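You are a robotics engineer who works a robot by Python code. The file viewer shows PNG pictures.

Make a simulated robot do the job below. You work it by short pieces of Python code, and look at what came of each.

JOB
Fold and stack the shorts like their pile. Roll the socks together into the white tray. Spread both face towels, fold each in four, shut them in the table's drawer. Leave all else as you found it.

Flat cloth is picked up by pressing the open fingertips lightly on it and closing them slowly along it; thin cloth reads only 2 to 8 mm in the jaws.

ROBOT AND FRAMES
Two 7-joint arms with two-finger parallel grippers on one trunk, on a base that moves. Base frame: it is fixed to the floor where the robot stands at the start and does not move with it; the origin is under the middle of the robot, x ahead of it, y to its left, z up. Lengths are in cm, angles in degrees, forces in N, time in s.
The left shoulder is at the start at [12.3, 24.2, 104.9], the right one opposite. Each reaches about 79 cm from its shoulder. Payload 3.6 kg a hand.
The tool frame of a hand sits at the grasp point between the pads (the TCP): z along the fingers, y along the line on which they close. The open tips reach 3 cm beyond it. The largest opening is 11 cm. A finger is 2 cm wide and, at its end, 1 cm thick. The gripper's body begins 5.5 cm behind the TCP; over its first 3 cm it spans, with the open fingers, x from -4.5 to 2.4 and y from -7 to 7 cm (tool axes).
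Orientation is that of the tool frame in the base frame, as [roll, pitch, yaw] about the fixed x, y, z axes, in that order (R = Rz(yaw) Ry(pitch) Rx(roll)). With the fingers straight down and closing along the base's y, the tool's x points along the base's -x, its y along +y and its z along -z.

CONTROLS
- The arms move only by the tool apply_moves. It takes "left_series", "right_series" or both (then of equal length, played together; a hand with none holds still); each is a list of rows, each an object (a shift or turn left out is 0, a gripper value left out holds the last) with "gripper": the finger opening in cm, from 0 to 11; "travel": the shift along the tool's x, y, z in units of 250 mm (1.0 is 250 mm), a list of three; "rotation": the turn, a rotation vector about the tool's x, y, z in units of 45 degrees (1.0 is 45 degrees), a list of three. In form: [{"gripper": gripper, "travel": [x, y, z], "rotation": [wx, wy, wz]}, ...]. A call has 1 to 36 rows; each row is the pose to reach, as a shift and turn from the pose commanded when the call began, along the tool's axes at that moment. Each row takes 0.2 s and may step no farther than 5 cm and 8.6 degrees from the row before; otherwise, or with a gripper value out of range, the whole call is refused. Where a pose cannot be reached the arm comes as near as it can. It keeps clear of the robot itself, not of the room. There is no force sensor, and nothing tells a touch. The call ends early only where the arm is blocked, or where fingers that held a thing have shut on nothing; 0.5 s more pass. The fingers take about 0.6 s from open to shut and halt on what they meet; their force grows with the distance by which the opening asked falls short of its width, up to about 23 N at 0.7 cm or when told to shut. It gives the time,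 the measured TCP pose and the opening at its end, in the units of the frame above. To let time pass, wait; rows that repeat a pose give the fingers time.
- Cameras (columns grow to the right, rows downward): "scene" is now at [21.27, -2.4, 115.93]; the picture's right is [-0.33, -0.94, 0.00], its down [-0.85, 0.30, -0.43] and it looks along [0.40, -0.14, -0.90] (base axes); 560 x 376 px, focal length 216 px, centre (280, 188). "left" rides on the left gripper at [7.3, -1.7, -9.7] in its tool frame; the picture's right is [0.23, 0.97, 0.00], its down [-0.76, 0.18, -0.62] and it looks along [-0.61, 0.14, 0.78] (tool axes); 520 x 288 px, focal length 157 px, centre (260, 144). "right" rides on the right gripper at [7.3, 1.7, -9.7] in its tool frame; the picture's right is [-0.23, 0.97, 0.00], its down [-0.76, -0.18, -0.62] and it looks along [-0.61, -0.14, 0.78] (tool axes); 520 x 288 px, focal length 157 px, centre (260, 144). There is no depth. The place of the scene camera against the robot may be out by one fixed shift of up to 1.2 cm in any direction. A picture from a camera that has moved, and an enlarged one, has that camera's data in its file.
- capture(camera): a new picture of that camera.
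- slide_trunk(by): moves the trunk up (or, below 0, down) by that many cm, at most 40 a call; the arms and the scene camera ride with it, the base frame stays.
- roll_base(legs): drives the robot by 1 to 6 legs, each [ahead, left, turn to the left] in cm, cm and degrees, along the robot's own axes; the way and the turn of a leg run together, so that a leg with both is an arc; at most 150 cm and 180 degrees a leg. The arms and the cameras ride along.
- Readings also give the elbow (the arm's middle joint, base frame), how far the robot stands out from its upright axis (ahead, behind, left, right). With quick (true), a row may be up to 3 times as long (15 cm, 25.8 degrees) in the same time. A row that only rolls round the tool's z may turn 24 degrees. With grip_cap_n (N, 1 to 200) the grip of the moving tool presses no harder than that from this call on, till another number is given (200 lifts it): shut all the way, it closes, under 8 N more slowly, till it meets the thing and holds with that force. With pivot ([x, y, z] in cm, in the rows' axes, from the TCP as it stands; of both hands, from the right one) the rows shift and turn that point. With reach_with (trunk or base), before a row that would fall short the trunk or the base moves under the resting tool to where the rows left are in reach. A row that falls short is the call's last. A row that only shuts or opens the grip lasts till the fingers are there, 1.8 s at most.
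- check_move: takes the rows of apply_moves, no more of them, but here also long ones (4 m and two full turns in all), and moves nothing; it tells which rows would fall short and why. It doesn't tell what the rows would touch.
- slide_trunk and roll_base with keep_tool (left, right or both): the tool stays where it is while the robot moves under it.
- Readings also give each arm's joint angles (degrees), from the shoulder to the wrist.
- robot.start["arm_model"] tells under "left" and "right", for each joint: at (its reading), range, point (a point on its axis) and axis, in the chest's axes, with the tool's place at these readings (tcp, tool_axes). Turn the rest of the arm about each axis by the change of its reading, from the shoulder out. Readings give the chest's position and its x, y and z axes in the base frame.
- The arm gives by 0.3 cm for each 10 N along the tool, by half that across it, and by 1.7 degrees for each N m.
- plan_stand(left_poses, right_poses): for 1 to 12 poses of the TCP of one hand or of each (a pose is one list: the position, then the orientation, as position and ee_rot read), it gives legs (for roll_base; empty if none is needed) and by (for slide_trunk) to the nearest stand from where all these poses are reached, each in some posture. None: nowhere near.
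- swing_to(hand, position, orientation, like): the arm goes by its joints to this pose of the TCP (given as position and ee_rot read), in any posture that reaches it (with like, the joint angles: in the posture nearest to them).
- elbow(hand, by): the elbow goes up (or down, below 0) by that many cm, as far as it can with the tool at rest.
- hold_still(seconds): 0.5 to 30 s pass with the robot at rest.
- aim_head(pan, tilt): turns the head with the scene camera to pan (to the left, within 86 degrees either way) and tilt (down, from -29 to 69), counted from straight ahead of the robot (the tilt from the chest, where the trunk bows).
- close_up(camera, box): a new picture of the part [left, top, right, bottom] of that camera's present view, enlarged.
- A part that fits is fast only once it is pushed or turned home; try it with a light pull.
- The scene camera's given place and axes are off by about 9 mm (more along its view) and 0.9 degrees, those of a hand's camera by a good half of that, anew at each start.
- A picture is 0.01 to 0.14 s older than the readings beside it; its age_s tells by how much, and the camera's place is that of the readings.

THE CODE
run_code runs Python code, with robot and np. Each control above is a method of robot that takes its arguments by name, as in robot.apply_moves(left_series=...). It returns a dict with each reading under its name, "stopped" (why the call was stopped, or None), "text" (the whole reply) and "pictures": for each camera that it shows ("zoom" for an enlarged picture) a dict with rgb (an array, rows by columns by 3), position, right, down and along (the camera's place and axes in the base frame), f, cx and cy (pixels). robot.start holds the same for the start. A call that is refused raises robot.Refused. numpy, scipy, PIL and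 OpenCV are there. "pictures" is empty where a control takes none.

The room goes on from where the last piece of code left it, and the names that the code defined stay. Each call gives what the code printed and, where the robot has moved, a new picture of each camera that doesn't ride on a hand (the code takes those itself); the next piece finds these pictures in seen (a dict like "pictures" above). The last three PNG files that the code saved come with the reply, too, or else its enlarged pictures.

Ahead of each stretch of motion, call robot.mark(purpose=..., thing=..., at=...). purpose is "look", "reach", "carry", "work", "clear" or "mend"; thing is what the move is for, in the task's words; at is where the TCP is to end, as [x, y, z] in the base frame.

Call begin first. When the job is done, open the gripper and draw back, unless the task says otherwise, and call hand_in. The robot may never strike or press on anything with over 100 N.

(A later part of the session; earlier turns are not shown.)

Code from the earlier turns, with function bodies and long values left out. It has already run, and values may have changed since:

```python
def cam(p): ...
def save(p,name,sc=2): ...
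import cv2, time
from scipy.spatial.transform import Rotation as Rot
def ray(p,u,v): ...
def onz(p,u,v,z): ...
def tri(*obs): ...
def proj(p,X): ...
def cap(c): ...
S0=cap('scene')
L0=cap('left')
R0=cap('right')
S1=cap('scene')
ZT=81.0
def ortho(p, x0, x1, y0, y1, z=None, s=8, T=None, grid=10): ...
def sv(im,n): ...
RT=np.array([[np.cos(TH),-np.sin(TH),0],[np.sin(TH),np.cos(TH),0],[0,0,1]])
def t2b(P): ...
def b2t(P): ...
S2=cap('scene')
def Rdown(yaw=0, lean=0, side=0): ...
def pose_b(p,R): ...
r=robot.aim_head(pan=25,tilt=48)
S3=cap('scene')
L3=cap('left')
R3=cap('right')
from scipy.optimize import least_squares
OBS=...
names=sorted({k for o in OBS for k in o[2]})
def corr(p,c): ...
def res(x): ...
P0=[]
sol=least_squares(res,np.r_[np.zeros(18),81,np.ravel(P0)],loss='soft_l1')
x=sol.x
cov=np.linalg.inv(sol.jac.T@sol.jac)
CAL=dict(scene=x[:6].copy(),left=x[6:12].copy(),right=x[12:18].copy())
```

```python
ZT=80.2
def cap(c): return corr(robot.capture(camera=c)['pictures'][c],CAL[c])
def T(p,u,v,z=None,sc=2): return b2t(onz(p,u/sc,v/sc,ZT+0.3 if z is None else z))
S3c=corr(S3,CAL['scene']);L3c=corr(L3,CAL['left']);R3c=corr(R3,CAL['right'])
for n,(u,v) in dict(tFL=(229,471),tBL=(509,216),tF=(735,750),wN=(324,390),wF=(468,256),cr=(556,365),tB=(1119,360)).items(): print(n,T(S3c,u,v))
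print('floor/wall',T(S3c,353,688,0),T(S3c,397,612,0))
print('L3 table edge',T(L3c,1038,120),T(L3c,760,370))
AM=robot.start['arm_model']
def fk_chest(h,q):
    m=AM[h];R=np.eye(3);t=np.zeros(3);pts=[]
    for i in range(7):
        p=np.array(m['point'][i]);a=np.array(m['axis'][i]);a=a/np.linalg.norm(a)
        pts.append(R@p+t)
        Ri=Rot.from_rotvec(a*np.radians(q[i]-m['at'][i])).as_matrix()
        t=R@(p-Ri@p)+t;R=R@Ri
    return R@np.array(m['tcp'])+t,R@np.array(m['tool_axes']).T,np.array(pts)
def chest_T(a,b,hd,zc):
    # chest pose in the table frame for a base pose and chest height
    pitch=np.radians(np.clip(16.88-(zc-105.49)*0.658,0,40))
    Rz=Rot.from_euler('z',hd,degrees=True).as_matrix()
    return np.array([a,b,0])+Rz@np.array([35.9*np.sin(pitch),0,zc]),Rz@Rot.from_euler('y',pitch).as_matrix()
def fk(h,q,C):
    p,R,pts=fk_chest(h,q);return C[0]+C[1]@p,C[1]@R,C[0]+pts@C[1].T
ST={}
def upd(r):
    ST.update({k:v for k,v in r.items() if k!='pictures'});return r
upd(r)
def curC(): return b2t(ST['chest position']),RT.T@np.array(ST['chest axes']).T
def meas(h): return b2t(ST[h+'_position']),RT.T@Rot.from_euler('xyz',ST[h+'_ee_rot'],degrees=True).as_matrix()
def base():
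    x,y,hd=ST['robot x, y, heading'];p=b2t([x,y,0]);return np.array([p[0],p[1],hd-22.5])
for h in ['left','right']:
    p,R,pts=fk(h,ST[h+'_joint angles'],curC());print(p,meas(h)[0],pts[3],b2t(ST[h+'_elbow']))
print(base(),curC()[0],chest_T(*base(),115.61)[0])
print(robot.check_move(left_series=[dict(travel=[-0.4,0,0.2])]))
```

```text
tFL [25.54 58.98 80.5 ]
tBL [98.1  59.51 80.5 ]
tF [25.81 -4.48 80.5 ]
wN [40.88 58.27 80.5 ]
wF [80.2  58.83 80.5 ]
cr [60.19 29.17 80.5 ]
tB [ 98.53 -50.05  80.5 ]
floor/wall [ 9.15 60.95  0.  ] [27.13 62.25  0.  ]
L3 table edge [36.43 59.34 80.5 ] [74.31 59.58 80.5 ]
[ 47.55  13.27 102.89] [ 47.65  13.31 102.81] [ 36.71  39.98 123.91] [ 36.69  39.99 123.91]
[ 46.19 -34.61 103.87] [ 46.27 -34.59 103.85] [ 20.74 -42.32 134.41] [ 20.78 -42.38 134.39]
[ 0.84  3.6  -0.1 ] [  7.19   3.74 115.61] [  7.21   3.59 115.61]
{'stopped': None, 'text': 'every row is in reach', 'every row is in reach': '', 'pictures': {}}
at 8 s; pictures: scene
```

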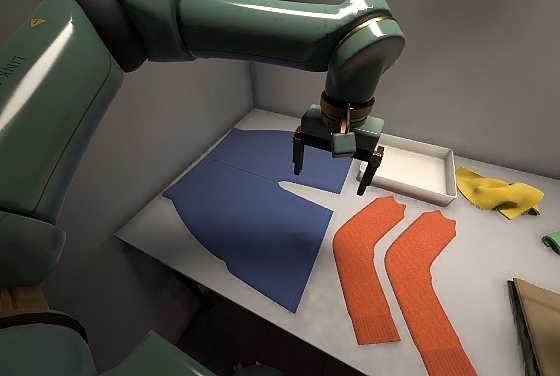

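```python
LO=np.array(AM['left']['range'])[:,0];HI=np.array(AM['left']['range'])[:,1]
def _rod(a,th):
    K=np.array([[0,-a[2],a[1]],[a[2],0,-a[0]],[-a[1],a[0],0]]);return np.eye(3)+np.sin(th)*K+(1-np.cos(th))*K@K
_M={h:(np.array(AM[h]['point']),np.array(AM[h]['axis'])/np.linalg.norm(AM[h]['axis'],axis=1)[:,None],np.array(AM[h]['at']),np.array(AM[h]['tcp']),np.array(AM[h]['tool_axes']).T) for h in AM if h in('left','right')}
def fkJ(h,q,C):
    P,A,at,tcp,ax=_M[h];R=C[1].copy();t=C[0].copy();pts=[];axs=[]
    for i in range(7):
        pts.append(R@P[i]+t);axs.append(R@A[i]);Ri=_rod(A[i],np.radians(q[i]-at[i]))
        t=R@(P[i]-Ri@P[i])+t;R=R@Ri
    p=R@tcp+t;pts=np.array(pts);axs=np.array(axs)
    return p,R@ax,pts,np.vstack([np.cross(axs,p-pts).T,axs.T*20])
def ik(h,p,R,C,q0,it=60,pull=None):
    q=np.array(q0,float)
    for k in range(it):
        pc,Rc,pts,J=fkJ(h,q,C)
        e=np.r_[np.asarray(p)-pc,20*Rot.from_matrix(R@Rc.T).as_rotvec()]
        n=np.linalg.norm(e)
        if n<0.02 and (pull is None or k>it-10): break
        if n>6:e*=6/n
        W=np.ones(7)
        for _ in range(3):
            Jp=(W[:,None]*J.T)@np.linalg.inv((J*W)@J.T+0.5*np.eye(6));dq=np.degrees(Jp@e)
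            if pull is not None and k<it-12: dq=dq+(np.eye(7)-Jp@J)@(W*0.2*(np.array(pull)-q))
            bad=((q+dq<LO+1)|(q+dq>HI-1))&(W>0)
            if not bad.any():break
            W[bad]=0
        q=np.clip(q+dq,LO+1,HI-1)
    pc,Rc,pts,J=fkJ(h,q,C)
    return q,np.linalg.norm(np.r_[p-pc,20*Rot.from_matrix(R@Rc.T).as_rotvec()]),pts
rng=np.random.default_rng(0)
def iks(h,p,R,C,n=30):
    out=[]
    for i in range(n):
        q,e,pts=ik(h,p,R,C,LO+(HI-LO)*rng.uniform(.1,.9,7))
        if e<0.1 and all(np.abs(q-o[0]).max()>20 for o in out): out.append((q,pts[3]))
    return out
def track(h,poses,C,q0,show=True):
    q=np.array(q0,float);out=[]
    for p,R in poses:
        q,e,pts=ik(h,np.array(p,float),R,C,q,it=25);out.append((q.copy(),e,pts[3],pts[5]))
    if show:
        n=len(out)
        for i in sorted(set(np.linspace(0,n-1,min(n,7)).astype(int))): print('  ',h,i,np.round(poses[i][0],0),out[i][0].round(0),'err%.1f'%out[i][1],'elb',out[i][2].round(0))
    return out
C=chest_T(12.5,16,15,115.6)
for nm,h,p,R in [('Lfar','left',[79,51,83.2],Rdown(20,38)),('Lnear','left',[41,51,84.2],Rdown(10,40)),('Rfar','right',[90,14,83.2],Rdown(0,38)),('Rnear','right',[31,14,84.2],Rdown(0,30)),('Rnear0','right',[31,14,84.2],Rdown(0,0))]:
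    print(nm)
    for q,e in iks(h,np.array(p),R,C): print('   ',q.round(0),e.round(0))
```

```text
Lfar
    [ 102.    5. -145.   51.   94.  -32.   80.] [ 44.  51. 114.]
    [  78.   15.  -80.   51. -155.   62. -144.] [ 41.  54. 104.]
    [  89.   15. -107.   51. -136.   52. -131.] [ 42.  54. 109.]
    [ 102.    5. -145.   51. -102.   32. -116.] [ 44.  51. 114.]
    [ 60. -21.  26.  51. -14. -67.  18.] [40. 38. 98.]
    [ 58. -12.   4.  51.   3. -72.  30.] [40. 42. 97.]
    [  95.   12. -122.   51.   80.  -44.   79.] [ 43.  53. 111.]
    [ 58. -14.  10.  51. 139.  71. 168.] [40. 41. 97.]
    [ 62.   5. -35.  51.  32. -73.  52.] [39. 49. 98.]
Lnear
Rfar
    [ 63. -15.  23.  45. -16. -66.  29.] [50.  8. 99.]
    [  63.    4.  -25.   45.  162.   73. -166.] [53.  1. 99.]
    [ 75.  15. -68.  45.  51. -66.  71.] [ 56.  -3. 103.]
    [ 61.  -4.  -4.  45.   6. -72.  43.] [51.  4. 98.]
    [ 100.    8. -143.   45.   97.  -38.   82.] [ 58.   0. 113.]
    [ 100.    8. -144.   45. -101.   37. -117.] [ 57.   0. 113.]
    [  88.   16. -104.   45. -137.   55. -129.] [ 57.  -3. 108.]
    [ 65.   7. -34.  45.  29. -72.  58.] [53. -0. 99.]
Rnear
    [ -57.  -13.  -54.  143.   89.   78. -166.] [ -2.  -3. 102.]
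    [  80.  -15. -128.  143.  126. -162. -107.] [ 50.  12. 104.]
    [  -9.   10.  -78.  143.   13. -157.  129.] [ 18. -11.  86.]
    [-63. -17. -52. 143. -51. -69.  52.] [ -3.  -1. 105.]
    [ -42.   -3.  -59.  143.   82.  100. -168.] [ 3. -7. 95.]
    [ -41.   -2.  -60.  143.  -35. -103.   76.] [ 3. -8. 94.]
    [ -27.    5.  -67.  143.  -20. -123.   93.] [  9. -10.  90.]
Rnear0
at 8 s; pictures: none, as the robot has not moved
```

```python
for a in [-90,-120,-150]:
    r=robot.plan_stand(left_poses=[pose_b([a,-24,100],Rdown(180,30))],right_poses=[pose_b([a,24,100],Rdown(180,30))]);print(a,r.get('legs'),r.get('by'))
def Rl(lean,yaw=0): return Rdown(yaw,lean)
def tipz(lean): return 3*np.cos(np.radians(lean))+1*abs(np.sin(np.radians(lean)))
def tcp_from_tip(tip,R): return np.array(tip,float)-3*R[:,2]
def best(h,p,R,C,seed):
    q,e,pts=ik(h,p,R,C,seed,it=60,pull=seed);return q,e,pts[3]
seed=np.array([30,10,-20,90,20,-100,60.])
for zc in [115.6,121,126]:
  for (bb,hd) in [(12,10),(16,10),(14,20)]:
    print('zc',zc,bb,hd)
    for nm,a,hl,hr in [('grasp',-4,([42.5,52,80.4],10),([31.2,14,80.4],10)),('lift',-4,([45,52,90],20),([36,14,97],20)),('top',-28,([24,52,92],15),([24,14,102],15)),('rel',4,([54,52,82.5],-20),([65.4,14,82.5],-20))]:
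        C=chest_T(a,bb,hd,zc);s=nm.ljust(6)
        for h,(tip,ln) in (('left',hl),('right',hr)):
            R=Rl(ln);q,e,el=best(h,tcp_from_tip(tip,R),R,C,seed);s+=' | %s e%.1f el%s'%(q.round(0),e,el.round(0))
        print(s)
```

```text
-90 [[-67.5, 0.0, 0.0], [0.0, 0.0, -90.0]] 0.0
-120 [[-97.5, 0.0, 0.0], [0.0, 0.0, -90.0]] 0.0
-150 None None
zc 115.6 12 10
grasp  | [  36.   30.  -15.   99.   85. -133.   58.] e0.0 el[12. 54. 92.] | [   3.  -19.  -34.  125.   35. -154.   90.] e1.2 el[ 5.  1. 86.]
lift   | [  46.   40.  -21.  107.   94. -129.   65.] e0.0 el[13. 59. 97.] | [  13.  -13.  -41.  140.   23. -142.   81.] e9.5 el[10. -1. 85.]
top    | [  58.   37.  -28.   95.  101. -136.   68.] e0.0 el[ -7.  58. 100.] | [  44.  -16.  -21.  112.   44. -146.   83.] e10.3 el[ 1.  2. 92.]
rel    | [  68.   -7.   32.   50.   31. -162.   40.] e0.0 el[ 36.  40. 101.] | [  75.  -17.   15.   30.   39. -138.   72.] e2.4 el[ 43.   3. 105.]
zc 115.6 16 10
grasp  | [  35.   -9.   15.  102.   53. -153.   38.] e0.0 el[16. 40. 88.] | [   1.  -18.  -28.  130.   38. -157.   86.] e0.8 el[ 4.  4. 86.]
lift   | [  48.   38.  -27.  110.   94. -131.   73.] e0.0 el[14. 62. 97.] | [  12.  -13.  -37.  142.   22. -144.   77.] e9.2 el[10.  3. 85.]
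top    | [  47.   -1.    6.  100.   65. -155.   50.] e3.1 el[-3. 45. 92.] | [  41.  -16.  -16.  118.   42. -149.   77.] e10.2 el[ 0.  6. 91.]
rel    | [  79.   -4.   33.   20.   17. -142.   38.] e3.1 el[ 38.  46. 106.] | [  78.  -11.    9.   22.   45. -136.   69.] e1.0 el[ 44.   4. 106.]
zc 115.6 14 20
grasp  | [  41.   -1.   -4.   89.   61. -144.   43.] e0.0 el[13. 45. 90.] | [  -2.  -22.  -22.  135.   36. -161.   88.] e0.0 el[ 5.  5. 87.]
lift   | [  49.  -15.    9.   97.   54. -154.   37.] e0.0 el[18. 40. 93.] | [  10.  -13.  -35.  143.   15. -146.   80.] e9.4 el[11.  3. 85.]
top    | [  59.  -17.   13.   84.   48. -155.   37.] e0.0 el[-3. 40. 97.] | [  37.  -16.   -9.  126.   35. -153.   74.] e10.3 el[-0.  8. 90.]
rel    | [  83.   -8.   -2.   11.   42. -130.   35.] e0.2 el[ 34.  46. 109.] | [  71.  -14.   37.   44.   32. -156.   74.] e0.0 el[ 44.   9. 102.]
zc 121 12 10
grasp  | [  31.   17.   -5.   87.   64. -125.   39.] e0.0 el[11. 48. 95.] | [  -0.  -22.  -26.  114.   20. -134.   73.] e0.0 el[ 3.  2. 92.]
lift   | [  36.   23.   -8.   98.   75. -130.   49.] e0.0 el[12. 52. 97.] | [  17.  -13.  -36.  129.   46. -160.  100.] e4.7 el[12. -1. 92.]
top    | [  45.   13.   -2.   87.   73. -143.   49.] e0.0 el[-6. 47. 99.] | [  40.  -18.  -17.  104.   41. -146.   80.] e6.7 el[-1.  3. 98.]
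rel    | [  74.    5.   -3.   11.   42. -121.   27.] e0.1 el[ 35.  45. 112.] | [  60.  -22.   23.   45.   20. -128.   58.] e6.1 el[ 37.   4. 106.]
zc 121 16 10
grasp  | [  30.   13.   -7.   91.   62. -128.   43.] e0.0 el[11. 50. 94.] | [  -3.  -21.  -21.  120.   21. -134.   65.] e0.0 el[ 2.  5. 92.]
lift   | [  35.   19.  -10.  102.   74. -134.   55.] e0.0 el[13. 53. 96.] | [   8.  -13.  -31.  136.   27. -143.   76.] e6.1 el[ 8.  2. 91.]
top    | [  45.   -3.    9.   90.   58. -150.   43.] e0.0 el[-5. 44. 98.] | [  38.  -19.  -12.  109.   41. -151.   76.] e6.4 el[-2.  7. 97.]
rel    | [  65.    1.    2.   30.   46. -138.   40.] e0.0 el[ 33.  46. 107.] | [  61.  -17.   21.   42.   25. -131.   58.] e4.8 el[ 39.   6. 106.]
zc 121 14 20
grasp  | [  39.    5.  -13.   77.   55. -121.   34.] e0.0 el[11. 47. 96.] | [  -7.  -22.  -16.  125.   19. -134.   68.] e0.0 el[ 2.  4. 92.]
lift   | [  43.    6.  -11.   89.   62. -129.   41.] e0.0 el[12. 48. 97.] | [   4.  -14.  -27.  142.   23. -145.   77.] e5.8 el[ 8.  2. 91.]
top    | [  52.   -1.   -7.   75.   58. -134.   39.] e0.0 el[ -7.  46. 101.] | [  35.  -20.   -3.  117.   35. -157.   74.] e6.0 el[-2.  9. 97.]
rel    | [  73.   -7.   -5.   16.   38. -119.   28.] e2.7 el[ 30.  45. 111.] | [  71.   -2.    6.   19.   44. -125.   64.] e0.8 el[ 45.   4. 110.]
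zc 126 12 10
grasp  | [  30.   17.   -9.   74.   55. -108.   28.] e0.0 el[ 10.  48. 100.] | [   0.  -16.  -26.  104.   21. -123.   72.] e0.0 el[ 4. -1. 96.]
lift   | [  31.   19.   -7.   89.   62. -116.   35.] e0.0 el[ 10.  49. 101.] | [  14.  -12.  -33.  121.   42. -151.   94.] e2.5 el[11. -2. 97.]
top    | [  42.   14.   -5.   77.   60. -124.   35.] e0.0 el[ -9.  47. 104.] | [  37.  -19.  -14.   95.   39. -143.   78.] e3.6 el[ -3.   3. 103.]
rel    | [  62.    5.   -4.   21.   40. -115.   24.] e2.8 el[ 31.  44. 112.] | [  54.  -18.   16.   40.   20. -114.   52.] e8.2 el[ 35.   2. 109.]
zc 126 16 10
grasp  | [  29.   14.  -11.   78.   53. -110.   33.] e0.0 el[ 10.  50. 100.] | [  -2.  -12.  -23.  110.   25. -124.   69.] e0.0 el[ 3.  0. 96.]
lift   | [  30.   16.   -9.   92.   60. -119.   41.] e0.0 el[ 10.  51. 100.] | [  11.  -12.  -28.  126.   45. -156.   91.] e2.1 el[10.  2. 96.]
top    | [  40.   10.   -6.   81.   59. -127.   40.] e0.0 el[ -9.  49. 103.] | [  36.  -21.   -7.  100.   39. -150.   73.] e2.9 el[ -4.   7. 103.]
rel    | [  62.    2.   -4.   21.   40. -117.   29.] e2.2 el[ 31.  46. 112.] | [  55.  -15.   17.   38.   22. -116.   51.] e7.0 el[ 36.   4. 109.]
zc 126 14 20
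grasp  | [  39.    5.  -17.   61.   47. -103.   24.] e0.0 el[ 10.  47. 102.] | [  -6.  -13.  -17.  115.   23. -124.   72.] e0.0 el[ 3. -1. 96.]
lift   | [  40.    7.  -15.   78.   54. -112.   31.] e0.0 el[ 10.  48. 103.] | [   8.  -13.  -22.  132.   43. -161.   95.] e1.8 el[10.  2. 96.]
top    | [  50.    2.  -12.   63.   52. -116.   30.] e0.0 el[ -9.  47. 107.] | [  28.   -9.   -9.  112.   40. -140.   76.] e6.3 el[-3.  3. 99.]
rel    | [  52.   -6.   -5.   44.   38. -122.   28.] e7.0 el[ 24.  44. 108.] | [  54.   -8.   21.   42.   27. -124.   56.] e4.9 el[ 39.   5. 108.]
at 8 s; pictures: scene
```

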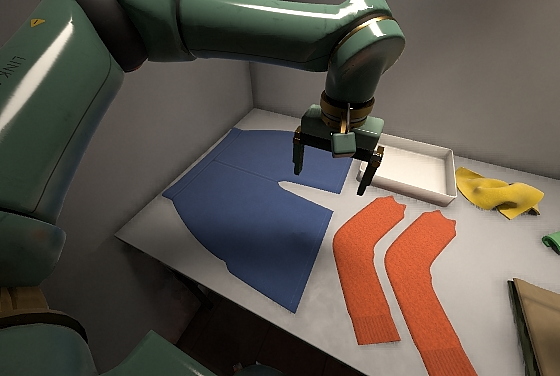

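```python
def ikfree(h,p,R,C,q,it=40):
    q=np.array(q,float)
    for k in range(it):
        pc,Rc,pts,J=fkJ(h,q,C)
        e=np.r_[np.asarray(p)-pc,20*Rot.from_matrix(R@Rc.T).as_rotvec()];n=np.linalg.norm(e)
        if n<0.03:break
        if n>6:e*=6/n
        q=q+np.degrees(J.T@np.linalg.solve(J@J.T+0.3*np.eye(6),e))
    return q,n,pts,J
def family(h,p,R,C,q0,step=10,n=22):
    q,e,pts,J=ikfree(h,p,R,C,q0,80)
    if e>0.1:return []
    out=[(q,pts[3])];v0=np.linalg.svd(J)[2][-1]
    for s in(1,-1):
        v=s*v0;qq=q;JJ=J
        for i in range(n):
            w=np.linalg.svd(JJ)[2][-1];v=w*np.sign(w@v)
            qq,e,pts,JJ=ikfree(h,p,R,C,qq+step*v,8)
            if e>0.1:break
            out.append((qq,pts[3]))
    return out
def marg(q): return min((q-LO).min(),(HI-q).min())
def bestfam(h,p,R,C,q0,bmax=51,bmin=-57):
    f=[(marg(q),q,e) for q,e in family(h,p,R,C,q0) if bmin<e[1]<bmax and (e[2]>90 or e[0]<18)]
    return max(f,key=lambda x:x[0]) if f else None
qL=np.array(ST['left_joint angles']);qR=np.array(ST['right_joint angles'])
t0=time.time()
for zc in [115.6]:
  for (bb,hd) in [(2,15),(2,30),(7,20),(12,15)]:
    print('zc',zc,bb,hd)
    for nm,a,hl,hr in [('grasp',-4,([42.5,52,80.4],10),([31.2,14,80.4],10)),('lift',-4,([45,52,90],10),([36,14,97],10)),('top',-24,([24,52,92],5),([24,14,102],5)),('rel',8,([54,52,82.5],-20),([65.4,14,82.5],-20))]:
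        C=chest_T(a,bb,hd,zc);s=nm.ljust(6)
        for h,(tip,ln),q0 in (('left',hl,qL),('right',hr,qR)):
            R=Rl(ln);b=bestfam(h,tcp_from_tip(tip,R),R,C,q0);s+=' | none' if b is None else ' | m%d %s el%s'%(b[0],b[1].round(0),b[2].round(0))
        print(s)
print(time.time()-t0)
```

```text
zc 115.6 2 15
grasp  | m-14 [ 121.   35. -158.   81.  -63.   38. -187.] el[ 18.  51. 122.] | m-27 [ -92.  174.   76.  109.   97. -103.  155.] el[ 40. -12. 108.]
lift   | m-20 [ 130.   37. -153.   79.  -67.   55. -192.] el[ 16.  51. 126.] | m-23 [ -72.  170.   89.  108.  125. -112.  150.] el[ 41. -14. 119.]
top    | m-23 [ 130.   37. -149.   77.  -72.   66. -196.] el[ -4.  51. 126.] | m-21 [ -66.  168.   88.   89.  135. -112.  128.] el[ 20. -15. 123.]
rel    | m-48 [ 100.   25. -129.   39.  -93.  104. -220.] el[ 35.  46. 113.] | none
zc 115.6 2 30
grasp  | m-23 [  99.   22. -118.   58.  -93.   65. -195.] el[ 12.  50. 113.] | m-69 [-36. 216.  21. 123. 233.   3.  17.] el[ 23.  12. 131.]
lift   | m-29 [ 108.   20. -118.   54.  -90.   76. -202.] el[ 13.  49. 118.] | m-4 [ -68.  151.   84.  124.  126. -110.  160.] el[ 46. -11. 121.]
top    | m-35 [ 111.   17. -120.   50.  -88.   85. -207.] el[ -6.  48. 119.] | m1 [ -61.  146.   83.  107.  136. -109.  137.] el[ 25. -15. 124.]
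rel    | none | m-11 [-77. 159.  55.  58. 156. -88.  80.] el[ 58.  -8. 115.]
zc 115.6 7 20
grasp  | m-18 [ 122.   17. -166.   82.  -42.   30. -188.] el[ 20.  50. 124.] | m-68 [-35. 216.  24. 123. 232.   6.   7.] el[ 24.  12. 131.]
lift   | m-18 [ 131.   20. -158.   80.  -52.   48. -190.] el[ 17.  51. 128.] | m-8 [ -71.  155.   88.  123.  125. -112.  154.] el[ 43. -13. 120.]
top    | m-24 [ 133.   18. -159.   77.  -49.   56. -196.] el[ -2.  50. 129.] | m-4 [ -69.  152.   93.  105.  136. -118.  136.] el[ 23. -15. 121.]
rel    | m-43 [  99.   14. -128.   38.  -93.  105. -216.] el[ 35.  48. 113.] | m-19 [ -85.  166.   73.   49.  146. -102.   83.] el[ 55.  -7. 111.]
zc 115.6 12 15
grasp  | m-26 [ 128.   12. -174.   93.  -31.   19. -183.] el[ 24.  51. 127.] | m-15 [-81. 161.  63. 128.  89. -90. 157.] el[ 41.  -9. 113.]
lift   | m-24 [ 139.   13. -172.   92.  -31.   34. -191.] el[ 21.  50. 132.] | m-4 [ -71.  152.   88.  127.  125. -111.  150.] el[ 41. -14. 120.]
top    | m-23 [ 141.   13. -170.   90.  -34.   45. -193.] el[  0.  50. 133.] | m-2 [ -65.  150.   88.  107.  135. -112.  128.] el[ 20. -15. 122.]
rel    | m-32 [ 114.   11. -160.   59.  -53.   82. -204.] el[ 38.  50. 120.] | m-19 [ -86.  167.   73.   49.  146. -104.   80.] el[ 53.  -5. 111.]
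0.6232423782348633
at 8 s; pictures: none, as the robot has not moved
```

```python
def wrap(q): return (np.array(q)+180)%360-180
def allsol(h,p,R,C,step=12,nseed=14):
    out=[];seen_=set()
    for i in range(nseed):
        q,e,pts,J=ikfree(h,p,R,C,LO+(HI-LO)*rng.uniform(.1,.9,7),50)
        q=wrap(q)
        if e>0.1 or q[3]<0: continue
        if out and min(np.abs(wrap(np.array([o[0] for o in out])-q)).max(1))<step: continue
        out+=[(wrap(a),b) for a,b in family(h,p,R,C,q,step,30)]
    return out
def bests(h,p,R,C,bmax=51,bmin=-57):
    f=[(marg(q),q,e) for q,e in allsol(h,p,R,C) if bmin<e[1]<bmax and (e[2]>90 or e[0]<18)]
    o=[]
    for sg in(1,-1):
        g=[x for x in f if x[1][5]*sg>0];o.append(max(g,key=lambda x:x[0]) if g else None)
    return o
def fmt(b): return ' none'.ljust(50) if b is None else (' m%d %s el%s'%(b[0],list(b[1].round(0).astype(int).tolist()),b[2].round(0).astype(int).tolist())).replace(', ',',').ljust(50)
t0=time.time()
for zc in [115.6,122]:
  for (bb,hd) in [(3,25),(8,10),(10,25)]:
    print('zc',zc,bb,hd)
    for nm,a,hl,hr in [('grasp',-4,([42.5,52,80.4],15),([31.2,14,80.4],15)),('lift',-4,([45,52,90],15),([36,14,97],15)),('top',-22,([24,52,92],5),([24,14,102],5)),('rel',10,([54,52,82.5],-10),([65.4,14,82.5],-10))]:
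        C=chest_T(a,bb,hd,zc);s=nm.ljust(6)
        for h,(tip,ln) in (('left',hl),('right',hr)):
            R=Rl(ln);s+='|'+''.join(fmt(b) for b in bests(h,tcp_from_tip(tip,R),R,C))
        print(s)
print(time.time()-t0)
```

```text
zc 115.6 3 25
grasp | m22 [49,0,6,74,140,125,107] el[13,38,93]          m51 [58,28,-39,74,80,-105,33] el[8,50,98]        | m22 [105,8,-122,121,-138,86,-60] el[43,-4,116]    m3 [7,-19,-35,121,35,-158,109] el[9,-4,86]       
lift  | m23 [61,4,-2,72,137,141,104] el[16,41,98]         m45 [70,26,-40,72,91,-118,41] el[12,50,103]      | m21 [105,22,-89,123,-139,123,-98] el[45,-11,118]  m21 [133,17,-116,123,121,-83,148] el[40,-10,131] 
top   | m11 [69,18,-25,70,152,153,110] el[-4,47,102]      m28 [75,27,-43,70,105,-136,53] el[-5,51,105]     | m37 [111,28,-87,107,-124,119,-116] el[27,-14,121] m27 [119,28,-97,107,136,-107,137] el[26,-15,124] 
rel   | m26 [86,24,-84,50,-137,113,144] el[29,50,108]     m46 [84,23,-78,50,114,-116,39] el[29,49,108]     | m36 [98,23,-108,72,-103,89,-135] el[59,-11,113]   m46 [80,23,-76,72,117,-113,108] el[57,-12,106]   
zc 115.6 8 10
grasp | m22 [34,9,14,99,135,141,103] el[14,41,88]         m36 [32,29,-4,99,78,-128,45] el[10,50,91]        | m24 [103,2,-120,118,-140,86,-72] el[39,-8,115]    m13 [108,-1,-123,118,90,-79,158] el[39,-6,118]   
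lift  | m9 [46,28,-5,98,148,154,115] el[16,51,95]         m9 [46,28,-5,98,99,-154,66] el[16,51,94]         | m26 [107,14,-90,118,-136,116,-105] el[39,-13,119] m26 [120,12,-102,118,119,-96,144] el[38,-13,125] 
top   | m6 [132,-17,138,97,46,61,95] el[10,31,129]        m6 [133,-15,140,97,-104,-59,-52] el[9,32,130]    | m38 [112,16,-88,99,-121,115,-125] el[21,-15,122]  m28 [110,16,-86,99,135,-118,133] el[21,-15,121]  
rel   | m7 [115,-15,136,83,36,67,105] el[45,32,121]       m8 [115,-15,137,83,-108,-66,-38] el[45,33,121]   | m22 [99,3,-115,55,-93,89,-149] el[53,-8,114]      m28 [88,6,-90,55,123,-105,92] el[53,-9,109]      
zc 115.6 10 25
grasp | m20 [44,-2,-4,84,138,130,114] el[12,42,91]        m36 [47,14,-23,84,69,-122,40] el[9,50,93]        | m9 [101,21,-123,134,-151,94,-62] el[45,-4,114]    m5 [-2,-17,-28,134,29,-154,93] el[6,0,86]        
lift  | m17 [58,7,-17,82,146,144,119] el[15,49,97]        m19 [58,7,-17,82,80,-144,53] el[15,49,97]        | m8 [93,34,-76,136,-154,141,-111] el[45,-10,113]   m8 [120,34,-103,136,121,-103,158] el[44,-11,124] 
top   | m-3 [65,-26,26,80,67,163,62] el[3,35,101]         m-2 [64,-25,25,80,37,-165,31] el[3,35,101]       | m25 [102,40,-76,119,-134,131,-124] el[27,-14,117] m25 [125,40,-102,119,136,-104,134] el[25,-15,125]
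rel   | m10 [65,12,-37,63,154,152,118] el[29,51,99]       m7 [63,10,-33,63,100,-157,66] el[29,50,99]       | m36 [97,36,-105,84,-108,90,-135] el[59,-12,113]   m46 [76,36,-73,84,118,-115,109] el[57,-12,105]   
zc 122 3 25
grasp | m17 [50,-6,19,55,140,102,111] el[13,35,101]       m52 [75,30,-90,55,97,-66,21] el[10,50,111]       | m22 [33,13,-64,110,141,141,-143] el[27,-14,95]    m22 [33,13,-63,110,71,-141,146] el[27,-14,95]    
lift  | m21 [57,-1,7,58,141,118,112] el[15,38,105]        m52 [86,30,-93,58,107,-76,25] el[11,51,117]      | m26 [101,21,-102,118,-136,104,-90] el[42,-12,124] m24 [119,15,-120,118,109,-80,148] el[40,-9,133]  
top   | m26 [61,4,-3,57,136,136,106] el[-3,40,106]        m51 [83,29,-80,57,108,-99,33] el[-7,50,116]      | m40 [105,27,-97,103,-120,104,-112] el[24,-15,126] m38 [105,27,-97,103,125,-104,133] el[24,-15,126] 
rel   | none                                              none                                             | m28 [87,14,-113,53,-95,82,-144] el[55,-8,116]     m39 [78,16,-92,53,118,-95,90] el[54,-9,112]      
zc 122 8 10
grasp | m22 [32,-1,23,85,137,119,107] el[13,36,95]        m54 [30,32,-16,85,68,-104,33] el[8,51,98]        | m21 [92,1,-126,107,-143,78,-73] el[36,-8,118]     m34 [44,11,-77,107,72,-130,137] el[26,-15,98]    
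lift  | m24 [40,13,7,88,139,139,110] el[15,43,98]         m35 [40,27,-9,88,78,-128,44] el[13,50,100]       | m30 [105,12,-105,113,-130,95,-96] el[37,-13,126]  m30 [112,10,-112,113,108,-86,139] el[36,-12,129] 
top   | m10 [44,28,-11,87,150,153,115] el[-4,50,102]      m12 [44,30,-13,87,99,-151,64] el[-4,51,102]      | m38 [102,15,-93,95,-123,106,-124] el[19,-15,125]  m38 [101,15,-92,95,124,-108,124] el[19,-15,124]  
rel   | m18 [49,-5,31,67,93,143,85] el[34,36,101]         m24 [47,28,-24,67,90,-139,52] el[29,50,102]      | m5 [84,-9,-121,25,-87,89,-166] el[47,-2,114]      m15 [78,-8,-92,24,119,-98,72] el[47,-3,112]      
zc 122 10 25
grasp | m17 [41,-5,2,68,146,108,122] el[11,40,98]         m39 [48,16,-35,68,64,-98,29] el[8,50,101]        | m21 [26,24,-59,122,140,142,-146] el[26,-14,94]    m21 [33,27,-67,122,73,-137,148] el[29,-14,96]    
lift  | m19 [51,-3,-4,70,142,125,118] el[14,43,102]       m36 [56,14,-32,70,73,-115,38] el[11,50,104]      | m13 [93,35,-94,131,-148,117,-98] el[43,-12,120]   m13 [96,35,-98,131,109,-112,158] el[43,-12,122]  
top   | m19 [56,4,-16,69,139,145,112] el[-4,46,104]       m28 [59,13,-31,69,85,-136,51] el[-6,50,105]      | m28 [97,40,-87,115,-131,115,-118] el[24,-15,122]  m28 [109,39,-102,115,124,-101,131] el[24,-15,127]
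rel   | m23 [75,12,-80,39,-140,106,148] el[30,50,111]     m35 [77,13,-87,39,112,-103,35] el[30,50,112]     | m31 [90,27,-116,69,-97,78,-140] el[56,-8,118]     m52 [70,29,-77,69,110,-103,95] el[54,-10,110]    
7.134130477905273
at 8 s; pictures: none, as the robot has not moved
```

```python
from scipy.interpolate import PchipInterpolator
from scipy.spatial.transform import Slerp
def Rh(yaw=180,lean=0,az=0):
    """fingers down; yaw 0: closing along b, camera towards the robot (-a); yaw 180: camera on the far side.
    then fingertips tilted by lean towards azimuth az (0=+a, 90=+b)"""
    ax=np.array([np.sin(np.radians(az)),-np.cos(np.radians(az)),0])
    return Rot.from_rotvec(ax*np.radians(lean)).as_matrix()@Rdown(yaw)
def K(tip,R,g=None): return (np.array(tip,float)-3*R[:,2],R,g)
CMD={};GR={'left':11.,'right':11.}
def sync(hs=('left','right')):
    for h in hs: CMD[h]=meas(h)
sync()
def tip(h,cmd=False):
    p,R=CMD[h] if cmd else meas(h);return p+3*R[:,2]
def ang(A,B): return np.degrees(Rot.from_matrix(A.T@B).magnitude())
def plan(keys,v=3.5,w=7.0,ease=True,minrows=1,lin=False):
    hs=[h for h in keys if keys[h]];n=len(keys[hs[0]]);KK={}
    for h in hs:
        k=[(CMD[h][0],CMD[h][1],GR[h])]
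        for x in keys[h]:
            if x is None:x=k[-1]
            k.append((np.array(x[0],float),x[1],k[-1][2] if x[2] is None else x[2]))
        KK[h]=k
    vs=np.broadcast_to(v,n);d=[]
    for i in range(n):
        m=1e-3
        for h in hs:
            a,b=KK[h][i],KK[h][i+1];rv=np.degrees(Rot.from_matrix(a[1].T@b[1]).as_rotvec())
            m=max(m,np.linalg.norm(b[0]-a[0])/vs[i],np.linalg.norm(rv)/w,abs(b[2]-a[2])/3.)
        d.append(m)
    t=np.r_[0,np.cumsum(d)];N=max(minrows,int(np.ceil(t[-1]+(1.5 if ease else 0))))
    while True:
        u=np.arange(1,N+1)/N
        if ease and N>3:
            sp=np.minimum(1,np.minimum(np.arange(N)+1,N-np.arange(N))/2.5);u=np.cumsum(sp)/sp.sum()
        ts=np.clip(u*t[-1],0,t[-1]);out={};ok=True
        for h in hs:
            P=np.array([k[0] for k in KK[h]])
            ps=np.stack([np.interp(ts,t,P[:,j]) for j in range(3)],1) if (lin or n==1) else PchipInterpolator(t,P)(ts)
            Rs=Slerp(t,Rot.from_matrix(np.array([k[1] for k in KK[h]])))(ts).as_matrix()
            gs=np.interp(ts,t,[k[2] for k in KK[h]]);out[h]=list(zip(ps,Rs,gs))
            pr=KK[h][0]
            for o in out[h]:
                if np.linalg.norm(o[0]-pr[0])>4.9 or ang(o[1],pr[1])>8.45: ok=False
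                pr=o
        if ok:return out
        N+=1
def torows(h,seq):
    p0,R0=CMD[h]
    return [dict(gripper=float(np.clip(g,0,11)),travel=(R0.T@(p-p0)/25).tolist(),rotation=(np.degrees(Rot.from_matrix(R0.T@R).as_rotvec())/45).tolist()) for p,R,g in seq]
def status(hs=('left','right')):
    for h in hs:
        p,R=meas(h);print(' ',h,'tip',tip(h),'d',p-CMD[h][0],'dR%.1f'%ang(R,CMD[h][1]),'w',ST[h+'_width'],'elb',b2t(ST[h+'_elbow']).round(0),'q',np.round(ST[h+'_joint angles']).astype(int).tolist())
def play(seqs,free=True,quiet=False,**kw):
    N=len(next(iter(seqs.values())));i=0
    while i<N:
        n=min(36,N-i)
        while any(ang(CMD[h][1],x[1])>170 for h in seqs for x in seqs[h][i:i+n]): n-=1
        r=upd(robot.apply_moves(**{h+'_series':torows(h,s[i:i+n]) for h,s in seqs.items()},**kw))
        for h,s in seqs.items(): CMD[h]=(s[i+n-1][0],s[i+n-1][1]);GR[h]=float(s[i+n-1][2])
        if r['stopped']:
            print('STOPPED',r['stopped']);status(list(seqs));sync(list(seqs));return False
        i+=n
    if not quiet: print('rows',N,'t',ST['t']);status(list(seqs))
    if free: sync(list(seqs))
    return True
def sim(seqs,C=None,q=None):
    for h,s in seqs.items():
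        o=track(h,[(x[0],x[1]) for x in s],C or curC(),(q or {}).get(h,ST[h+'_joint angles']))
        print('  ',h,'max elbow b %.0f min %.0f, minz %.0f maxerr %.1f minmarg %.0f'%(max(x[2][1] for x in o),min(x[2][1] for x in o),min(x[2][2] for x in o),max(x[1] for x in o),min(marg(x[0]) for x in o)))
def chk(seqs):
    print(robot.check_move(**{h+'_series':torows(h,s[::max(1,int(np.ceil(len(s)/35)))]+[s[-1]]) for h,s in seqs.items()})['text'])
def go(left=None,right=None,free=True,kw={},**k): return play(plan(dict(left=left,right=right),**k),free=free,**kw)
def drive(*targets,keep=None):
    a,b,hd=base();legs=[]
    for (A,B,H) in targets:
        d=np.array([A-a,B-b]);dh=H-hd;th=np.radians(hd+dh/2)
        k=1 if abs(dh)<1e-3 else np.radians(dh/2)/np.sin(np.radians(dh/2))
        legs.append([float(k*(d[0]*np.cos(th)+d[1]*np.sin(th))),float(k*(-d[0]*np.sin(th)+d[1]*np.cos(th))),float(dh)]);a,b,hd=A,B,H
    r=upd(robot.roll_base(legs=legs,**({'keep_tool':keep} if keep else {})));sync();print('base',base(),r['stopped'],ST['stands out']);return r
def mark(purpose,thing,at=None): robot.mark(purpose=purpose,thing=thing,**({} if at is None else dict(at=[float(x) for x in t2b(at)])))
def look(a,b,z=81):
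    ba,bb,hd=base();c=curC()[0]+np.array([0,0,13]);d=np.array([a,b,z])-c
    pan=np.degrees(np.arctan2(d[1],d[0]))-hd;tilt=np.degrees(np.arctan2(-d[2],np.hypot(d[0],d[1])-11))
    return upd(robot.aim_head(pan=float(np.clip(pan,-85,85)),tilt=float(np.clip(tilt,-20,69))))
# simulate: after the base is at (-6,2,25)
C1=chest_T(-6,2,25,115.6);keep=dict(CMD)
for h in('left','right'):
    p,R,pts=fk(h,ST[h+'_joint angles'],C1);CMD[h]=(p,R);print(h,p,pts[3])
s=plan(dict(left=[K([41,44,92],Rh(-80,10),8),K([42.5,51.5,84],Rh(180,10),6)]));sim(s,C1)
s=plan(dict(left=[K([41,44,92],Rh(100,10),8),K([42.5,51.5,84],Rh(180,10),6)]));sim(s,C1)
R=Rh(180,10)
print([fmt(b) for b in bests('right',K([31.2,14,88],R)[0],R,C1)])
CMD.update(keep)
```

```text
left [ 32.3   30.4  102.85] [ 11.2   50.02 123.87]
right [ 51.33 -13.57 103.83] [ 31.55 -31.31 134.39]
   left 0 [ 33.  31. 103.] [ 119.   28. -101.  103. -106.  102. -142.] err0.0 elb [ 11.  50. 124.]
   left 5 [ 36.  36. 100.] [ 131.   25. -124.  103.  -96.   75. -165.] err2.6 elb [ 10.  48. 129.]
   left 10 [39. 40. 98.] [ 124.   31. -124.  112. -126.   65. -165.] err9.8 elb [  9.  51. 125.]
   left 15 [41. 44. 95.] [ 110.   43. -124.  110. -162.   39. -165.] err16.5 elb [  5.  55. 118.]
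   left 20 [41. 47. 92.] [ 101.   47. -124.   97. -163.    9. -165.] err22.9 elb [  3.  56. 114.]
   left 25 [42. 50. 89.] [  95.    8. -146.    3. -163. -106. -151.] err7.4 elb [ 18.  43. 110.]
   left 30 [42. 52. 87.] [  93.    6. -146.    3. -163. -107. -171.] err7.7 elb [ 18.  42. 109.]
   left max elbow b 57 min 42, minz 109 maxerr 24.9 minmarg 1
   left 0 [ 33.  31. 103.] [ 118.   28. -101.  103. -107.  102. -137.] err0.0 elb [ 11.  50. 124.]
   left 3 [ 36.  35. 100.] [ 114.   31. -101.   96. -109.   99. -124.] err0.0 elb [ 10.  51. 121.]
   left 7 [39. 40. 98.] [ 108.   33. -100.   88. -113.   94. -104.] err0.0 elb [ 10.  52. 119.]
   left 11 [41. 44. 95.] [ 103.   34.  -97.   82. -118.   90.  -81.] err0.0 elb [ 10.  53. 116.]
   left 15 [41. 47. 92.] [  98.   34.  -94.   75. -119.   88.  -59.] err0.0 elb [ 10.  53. 114.]
   left 19 [42. 50. 89.] [  93.   33.  -91.   68. -121.   87.  -37.] err0.0 elb [ 10.  52. 112.]
   left 23 [42. 52. 87.] [  89.   32.  -88.   64. -123.   86.  -18.] err0.0 elb [ 10.  52. 110.]
   left max elbow b 53 min 50, minz 110 maxerr 0.0 minmarg 35
[' m22 [98,19,-99,121,-140,108,93] el[42,-10,114]   ', ' m22 [97,19,-98,121,110,-110,-17] el[42,-11,113]  ']
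at 8 s; pictures: none, as the robot has not moved
```

```python
def ride(k,frm,to):
    """pose k given for stand frm -> the same pose relative to the robot at stand to"""
    Rz=Rot.from_euler('z',to[2]-frm[2],degrees=True).as_matrix()
    return (np.array([to[0],to[1],0])+Rz@(k[0]-np.array([frm[0],frm[1],0])),Rz@k[1],k[2])
F1=(-6,-0.5,25)
kl=ride(K([42,46,88],Rh(180,10),6),F1,base());kr=ride(K([31.5,14,90],Rh(180,10),6),F1,base())
print(kl[0],kr[0])
s=plan(dict(left=[kl]));sim(s);chk(s)
qt,e,pts=ik('right',kr[0],kr[1],curC(),[97,19,-98,121,110,-110,-17]);print(qt,e)
for u in np.linspace(0,1,7):
    p,R,pts=fk('right',np.array(ST['right_joint angles'])*(1-u)+qt*u,curC());print(p.round(0),R[:,2],pts[3].round(0))
mark('reach','shorts',[42.5,51.5,83.2])
play(s)
```

```text
[63.56 25.57 90.95] [40.48  1.05 92.95]
   left 0 [ 48.  14. 103.] [ 118.   28. -101.  103. -106.  102. -137.] err0.0 elb [ 37.  40. 124.]
   left 3 [ 50.  15. 101.] [ 115.   31. -100.  100. -108.  101. -121.] err0.0 elb [ 37.  41. 122.]
   left 7 [53. 17. 99.] [ 110.   33.  -99.   96. -111.   98.  -99.] err0.0 elb [ 36.  43. 120.]
   left 11 [56. 19. 97.] [ 105.   35.  -97.   91. -114.   96.  -76.] err0.0 elb [ 36.  44. 117.]
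   left 15 [58. 22. 95.] [ 101.   36.  -94.   86. -117.   94.  -53.] err0.0 elb [ 36.  44. 115.]
   left 19 [61. 24. 93.] [  97.   35.  -91.   79. -121.   92.  -30.] err0.0 elb [ 36.  44. 114.]
   left 23 [64. 26. 91.] [  94.   34.  -89.   73. -124.   90.  -12.] err0.0 elb [ 36.  43. 112.]
   left max elbow b 44 min 40, minz 112 maxerr 0.0 minmarg 35
every row is in reach
[  99.21   16.04  -96.02  116.34  114.   -110.37  -18.37] 0.0006577205256973693
[ 46. -35. 104.] [ 0.   -0.01 -1.  ] [ 21. -42. 134.]
[ 41. -42. 101.] [ 0.03  0.14 -0.99] [ 13. -49. 128.]
[ 39. -39.  94.] [-0.    0.34 -0.94] [ 11. -52. 117.]
[ 40. -29.  89.] [-0.1   0.47 -0.88] [ 16. -50. 108.]
[ 42. -16.  89.] [-0.19  0.43 -0.88] [ 25. -45. 104.]
[41. -5. 91.] [-0.15  0.22 -0.97] [ 35. -36. 107.]
[40.  1. 93.] [ 0.16 -0.07 -0.98] [ 40. -26. 114.]
rows 24 t 14.0
  left tip [63.97 25.29 88.12] d [-0.06 -0.06  0.13] dR0.2 w 6.09 elb [ 37.  43. 112.] q [94, 34, -90, 73, -123, 90, -12]
at 14 s; pictures: scene
```

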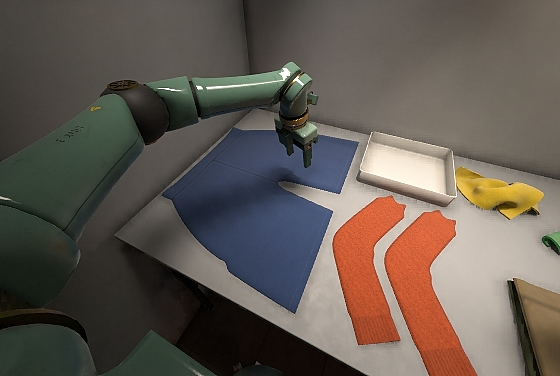

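```python
def swing(h,k,like):
    pb=pose_b(k[0],k[1])
    r=upd(robot.swing_to(hand=h,position=pb[:3],orientation=pb[3:],like=[float(x) for x in like]));CMD[h]=(k[0],k[1]);print(r['stopped']);status([h]);sync([h]);return r
mark('reach','shorts',[31.2,14,83.2])
kr=ride(K([31.5,14,91],Rh(180,10),6),F1,base())
swing('right',kr,qt)
drive(F1);status()
upd(robot.aim_head(pan=12,tilt=55))
S=cap('scene');save(S,'a.png');sv(ortho(S,15,105,-20,70,z=80.5,s=9,T=t2b),'b.png')
L=cap('left');R_=cap('right')
sv(np.vstack([cv2.resize(L['rgb'],None,fx=2,fy=2),cv2.resize(R_['rgb'],None,fx=2,fy=2)]),'c.png')
```

```text
None
  right tip [40.97  0.8  90.99] d [ 0.01 -0.03 -0.01] dR0.1 w 11.02 elb [ 40. -26. 116.] q [101, 16, -96, 117, 116, -110, -18]
base [-6.09 -0.3  24.8 ] None [70.0, 32.0, 46.0, 36.0]
  left tip [42.24 45.74 88.08] d [0. 0. 0.] dR0.0 w 6.09 elb [ 10.  50. 112.] q [94, 34, -90, 73, -123, 90, -12]
  right tip [31.58 13.86 91.03] d [0. 0. 0.] dR0.0 w 11.02 elb [ 42. -11. 116.] q [101, 16, -96, 117, 116, -110, -18]
at 21 s; pictures: scene, a.png, b.png, c.png
```

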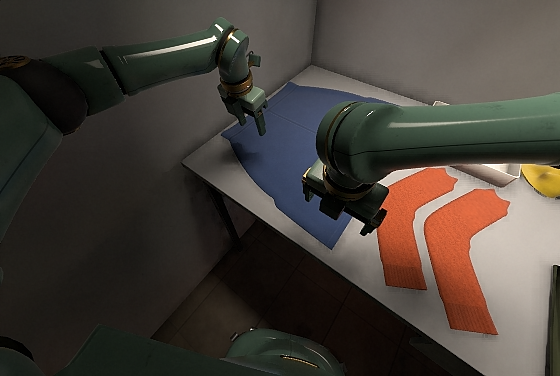

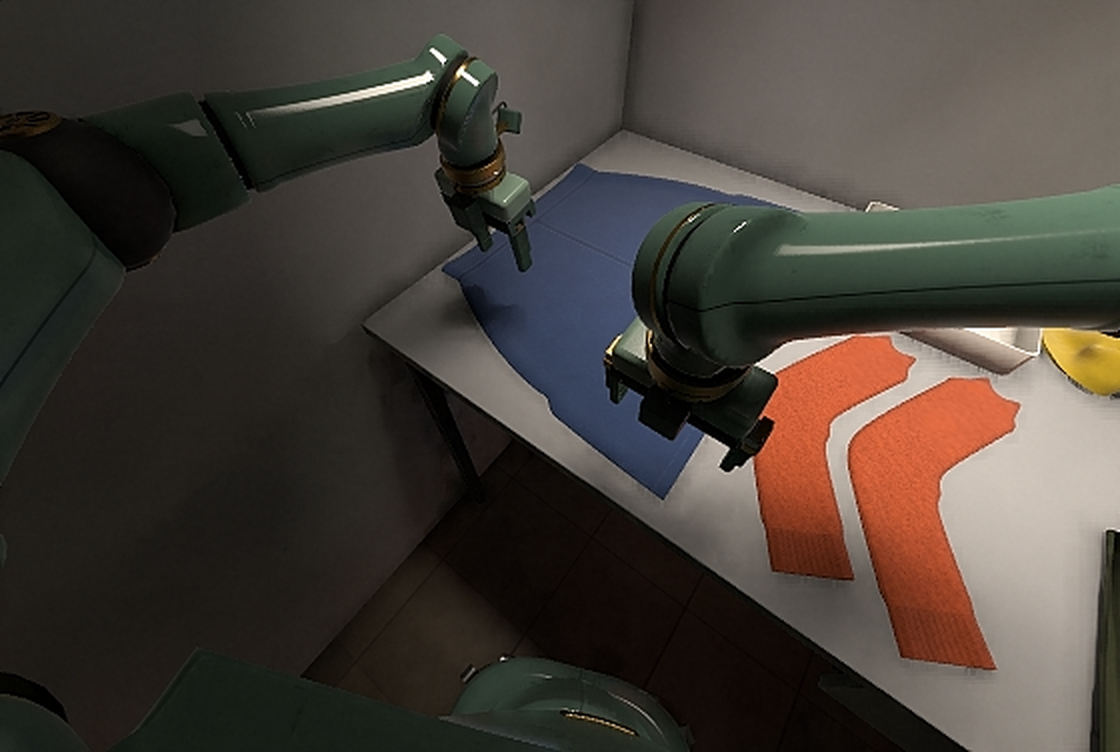

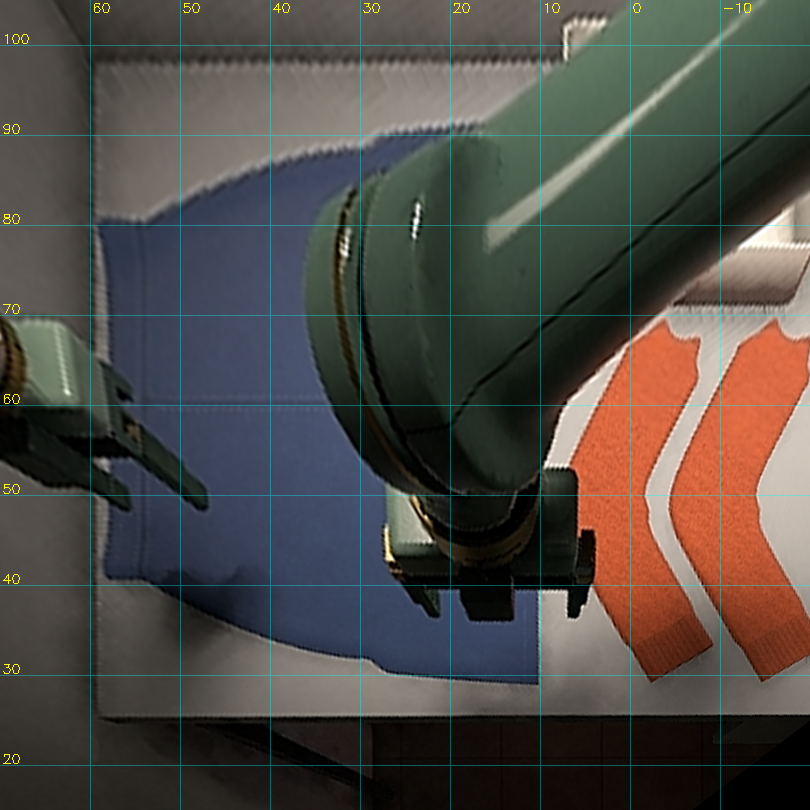

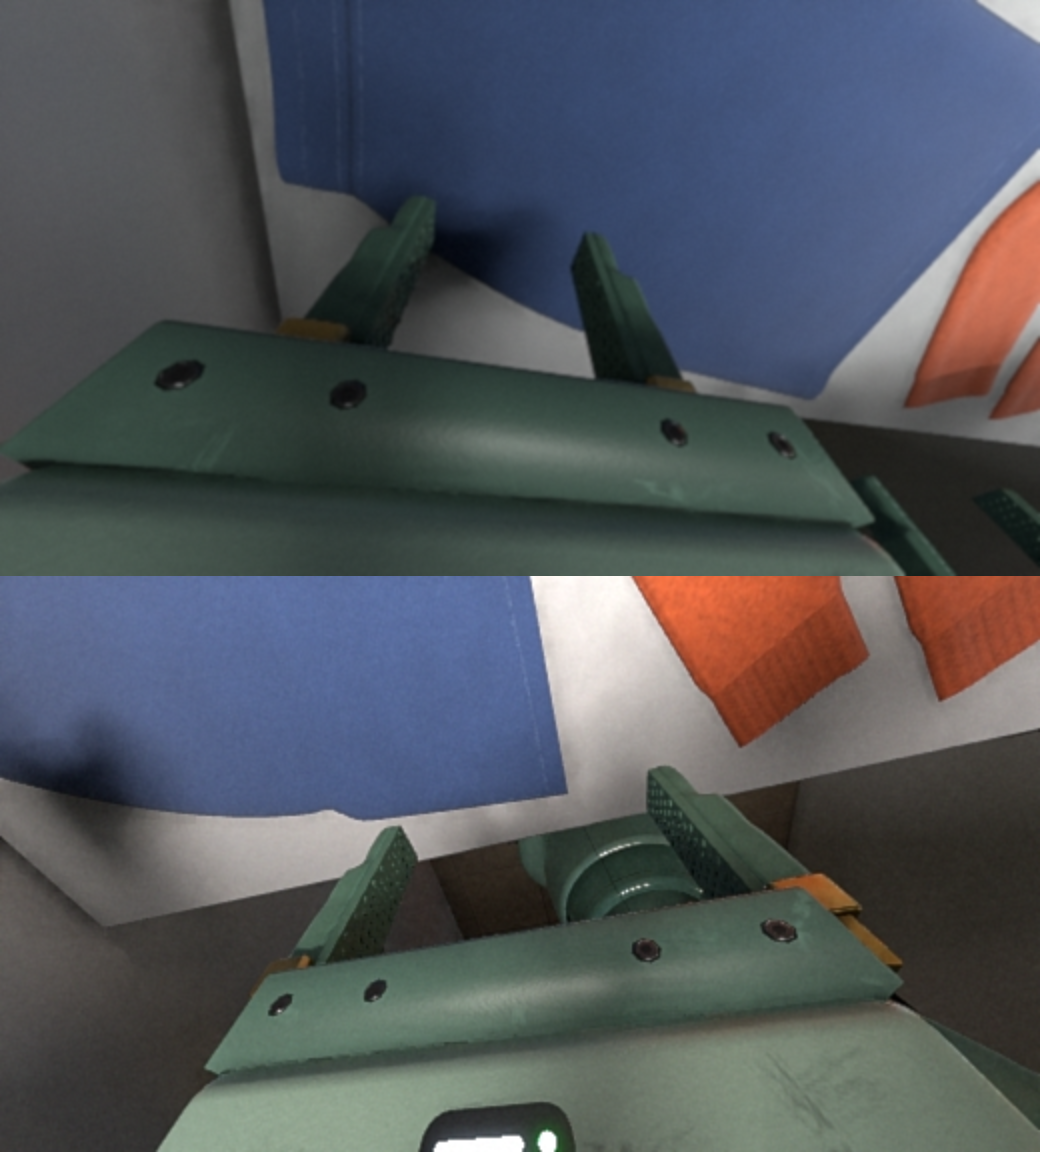

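```python
print(T(L,281,180),T(L,352,194),T(L,240,100,80.2),T(R_,567,217),T(R_,360,244))
def hands(name='c.png',sc=2):
    global L,R_
    L=cap('left');R_=cap('right')
    sv(np.vstack([cv2.resize(L['rgb'],None,fx=sc,fy=sc,interpolation=cv2.INTER_CUBIC),cv2.resize(R_['rgb'],None,fx=sc,fy=sc,interpolation=cv2.INTER_CUBIC)]),name)
go(left=[K([42.0,52,83.5],Rh(180,5),6),K([42.0,52,81.2],Rh(180,5),6)],right=[K([31,14.6,83.5],Rh(180,5),6),K([31,14.6,81.2],Rh(180,5),6)],v=[3,1.5])
hands()
```

```text
[40.21 60.95 80.5 ] [40.21 56.62 80.5 ] [44.31 62.77 80.2 ] [29.15 10.92 80.5 ] [30.75 27.9  80.5 ]
rows 6 t 22.9
  left tip [42.01 52.03 81.22] d [0.01 0.03 0.02] dR0.2 w 6.09 elb [ 12.  48. 109.] q [89, 28, -92, 50, -118, 87, -28]
  right tip [31.03 14.62 81.17] d [ 0.01  0.01 -0.03] dR0.3 w 5.98 elb [ 41. -11. 108.] q [86, 16, -99, 109, 101, -103, -26]
at 23 s; pictures: scene, c.png
```

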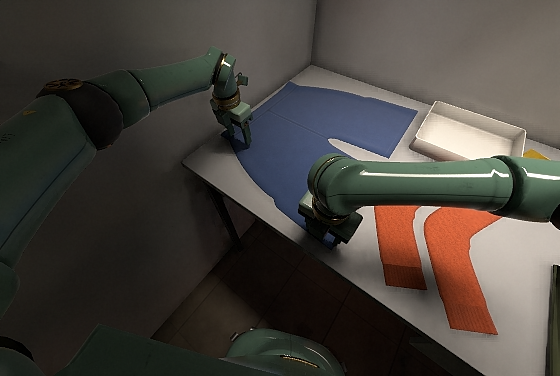

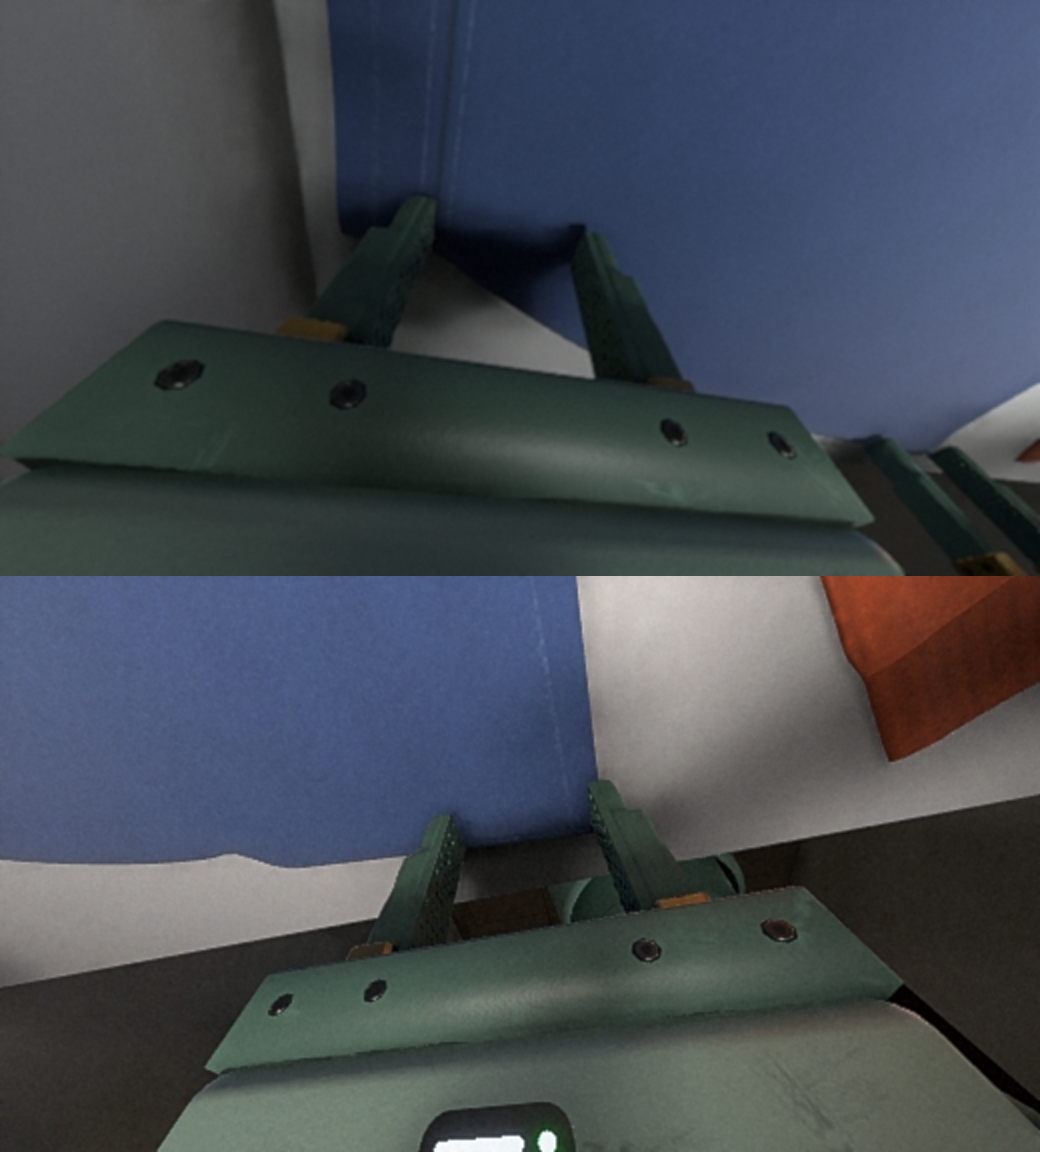

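```python
PICS=[]
def cap(c):
    p=robot.capture(camera=c)['pictures'][c];q=corr(p,CAL[c]);q['raw']=p;q['cam']=c;q['t']=ST['t'];PICS.append(q);return q
hands()
for h,p in(('left',L),('right',R_)):
    P,R=meas(h);w=ST[h+'_width']/2
    for y in(-w,w): print(h,[ (proj(p['raw'],t2b(P+R@np.array([x,y,3])))*2).round(0) for x in(1,-1)],[ (proj(p,t2b(P+R@np.array([x,y,3])))*2).round(0) for x in(1,)])
for z in(80.5,81,81.5):print(z,T(L,341,233,z),T(L,293,150,z-.3),T(R_,592,150,z),T(R_,500,272,z))
a=robot.close_up(camera='left',box=[150,80,330,180])['pictures']['zoom']['rgb'];b=robot.close_up(camera='right',box=[180,80,360,180])['pictures']['zoom']['rgb']
sv(cv2.resize(np.vstack([a,b]),None,fx=2,fy=2),'c.png')
```

```text
left [array([458., 211.]), array([454., 250.])] [array([462., 201.])]
left [array([591., 239.]), array([576., 274.])] [array([597., 229.])]
right [array([451., 236.]), array([465., 270.])] [array([446., 239.])]
right [array([581., 208.]), array([586., 247.])] [array([578., 209.])]
80.5 [39.91 60.62 80.5 ] [43.25 62.39 80.2 ] [34.07 10.68 80.5 ] [29.38 15.86 80.5 ]
81 [40.19 60.38 81.  ] [43.41 62.09 80.7 ] [34.18 10.75 81.  ] [29.65 15.75 81.  ]
81.5 [40.47 60.13 81.5 ] [43.57 61.79 81.2 ] [34.28 10.83 81.5 ] [29.93 15.64 81.5 ]
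at 23 s; pictures: c.png
```

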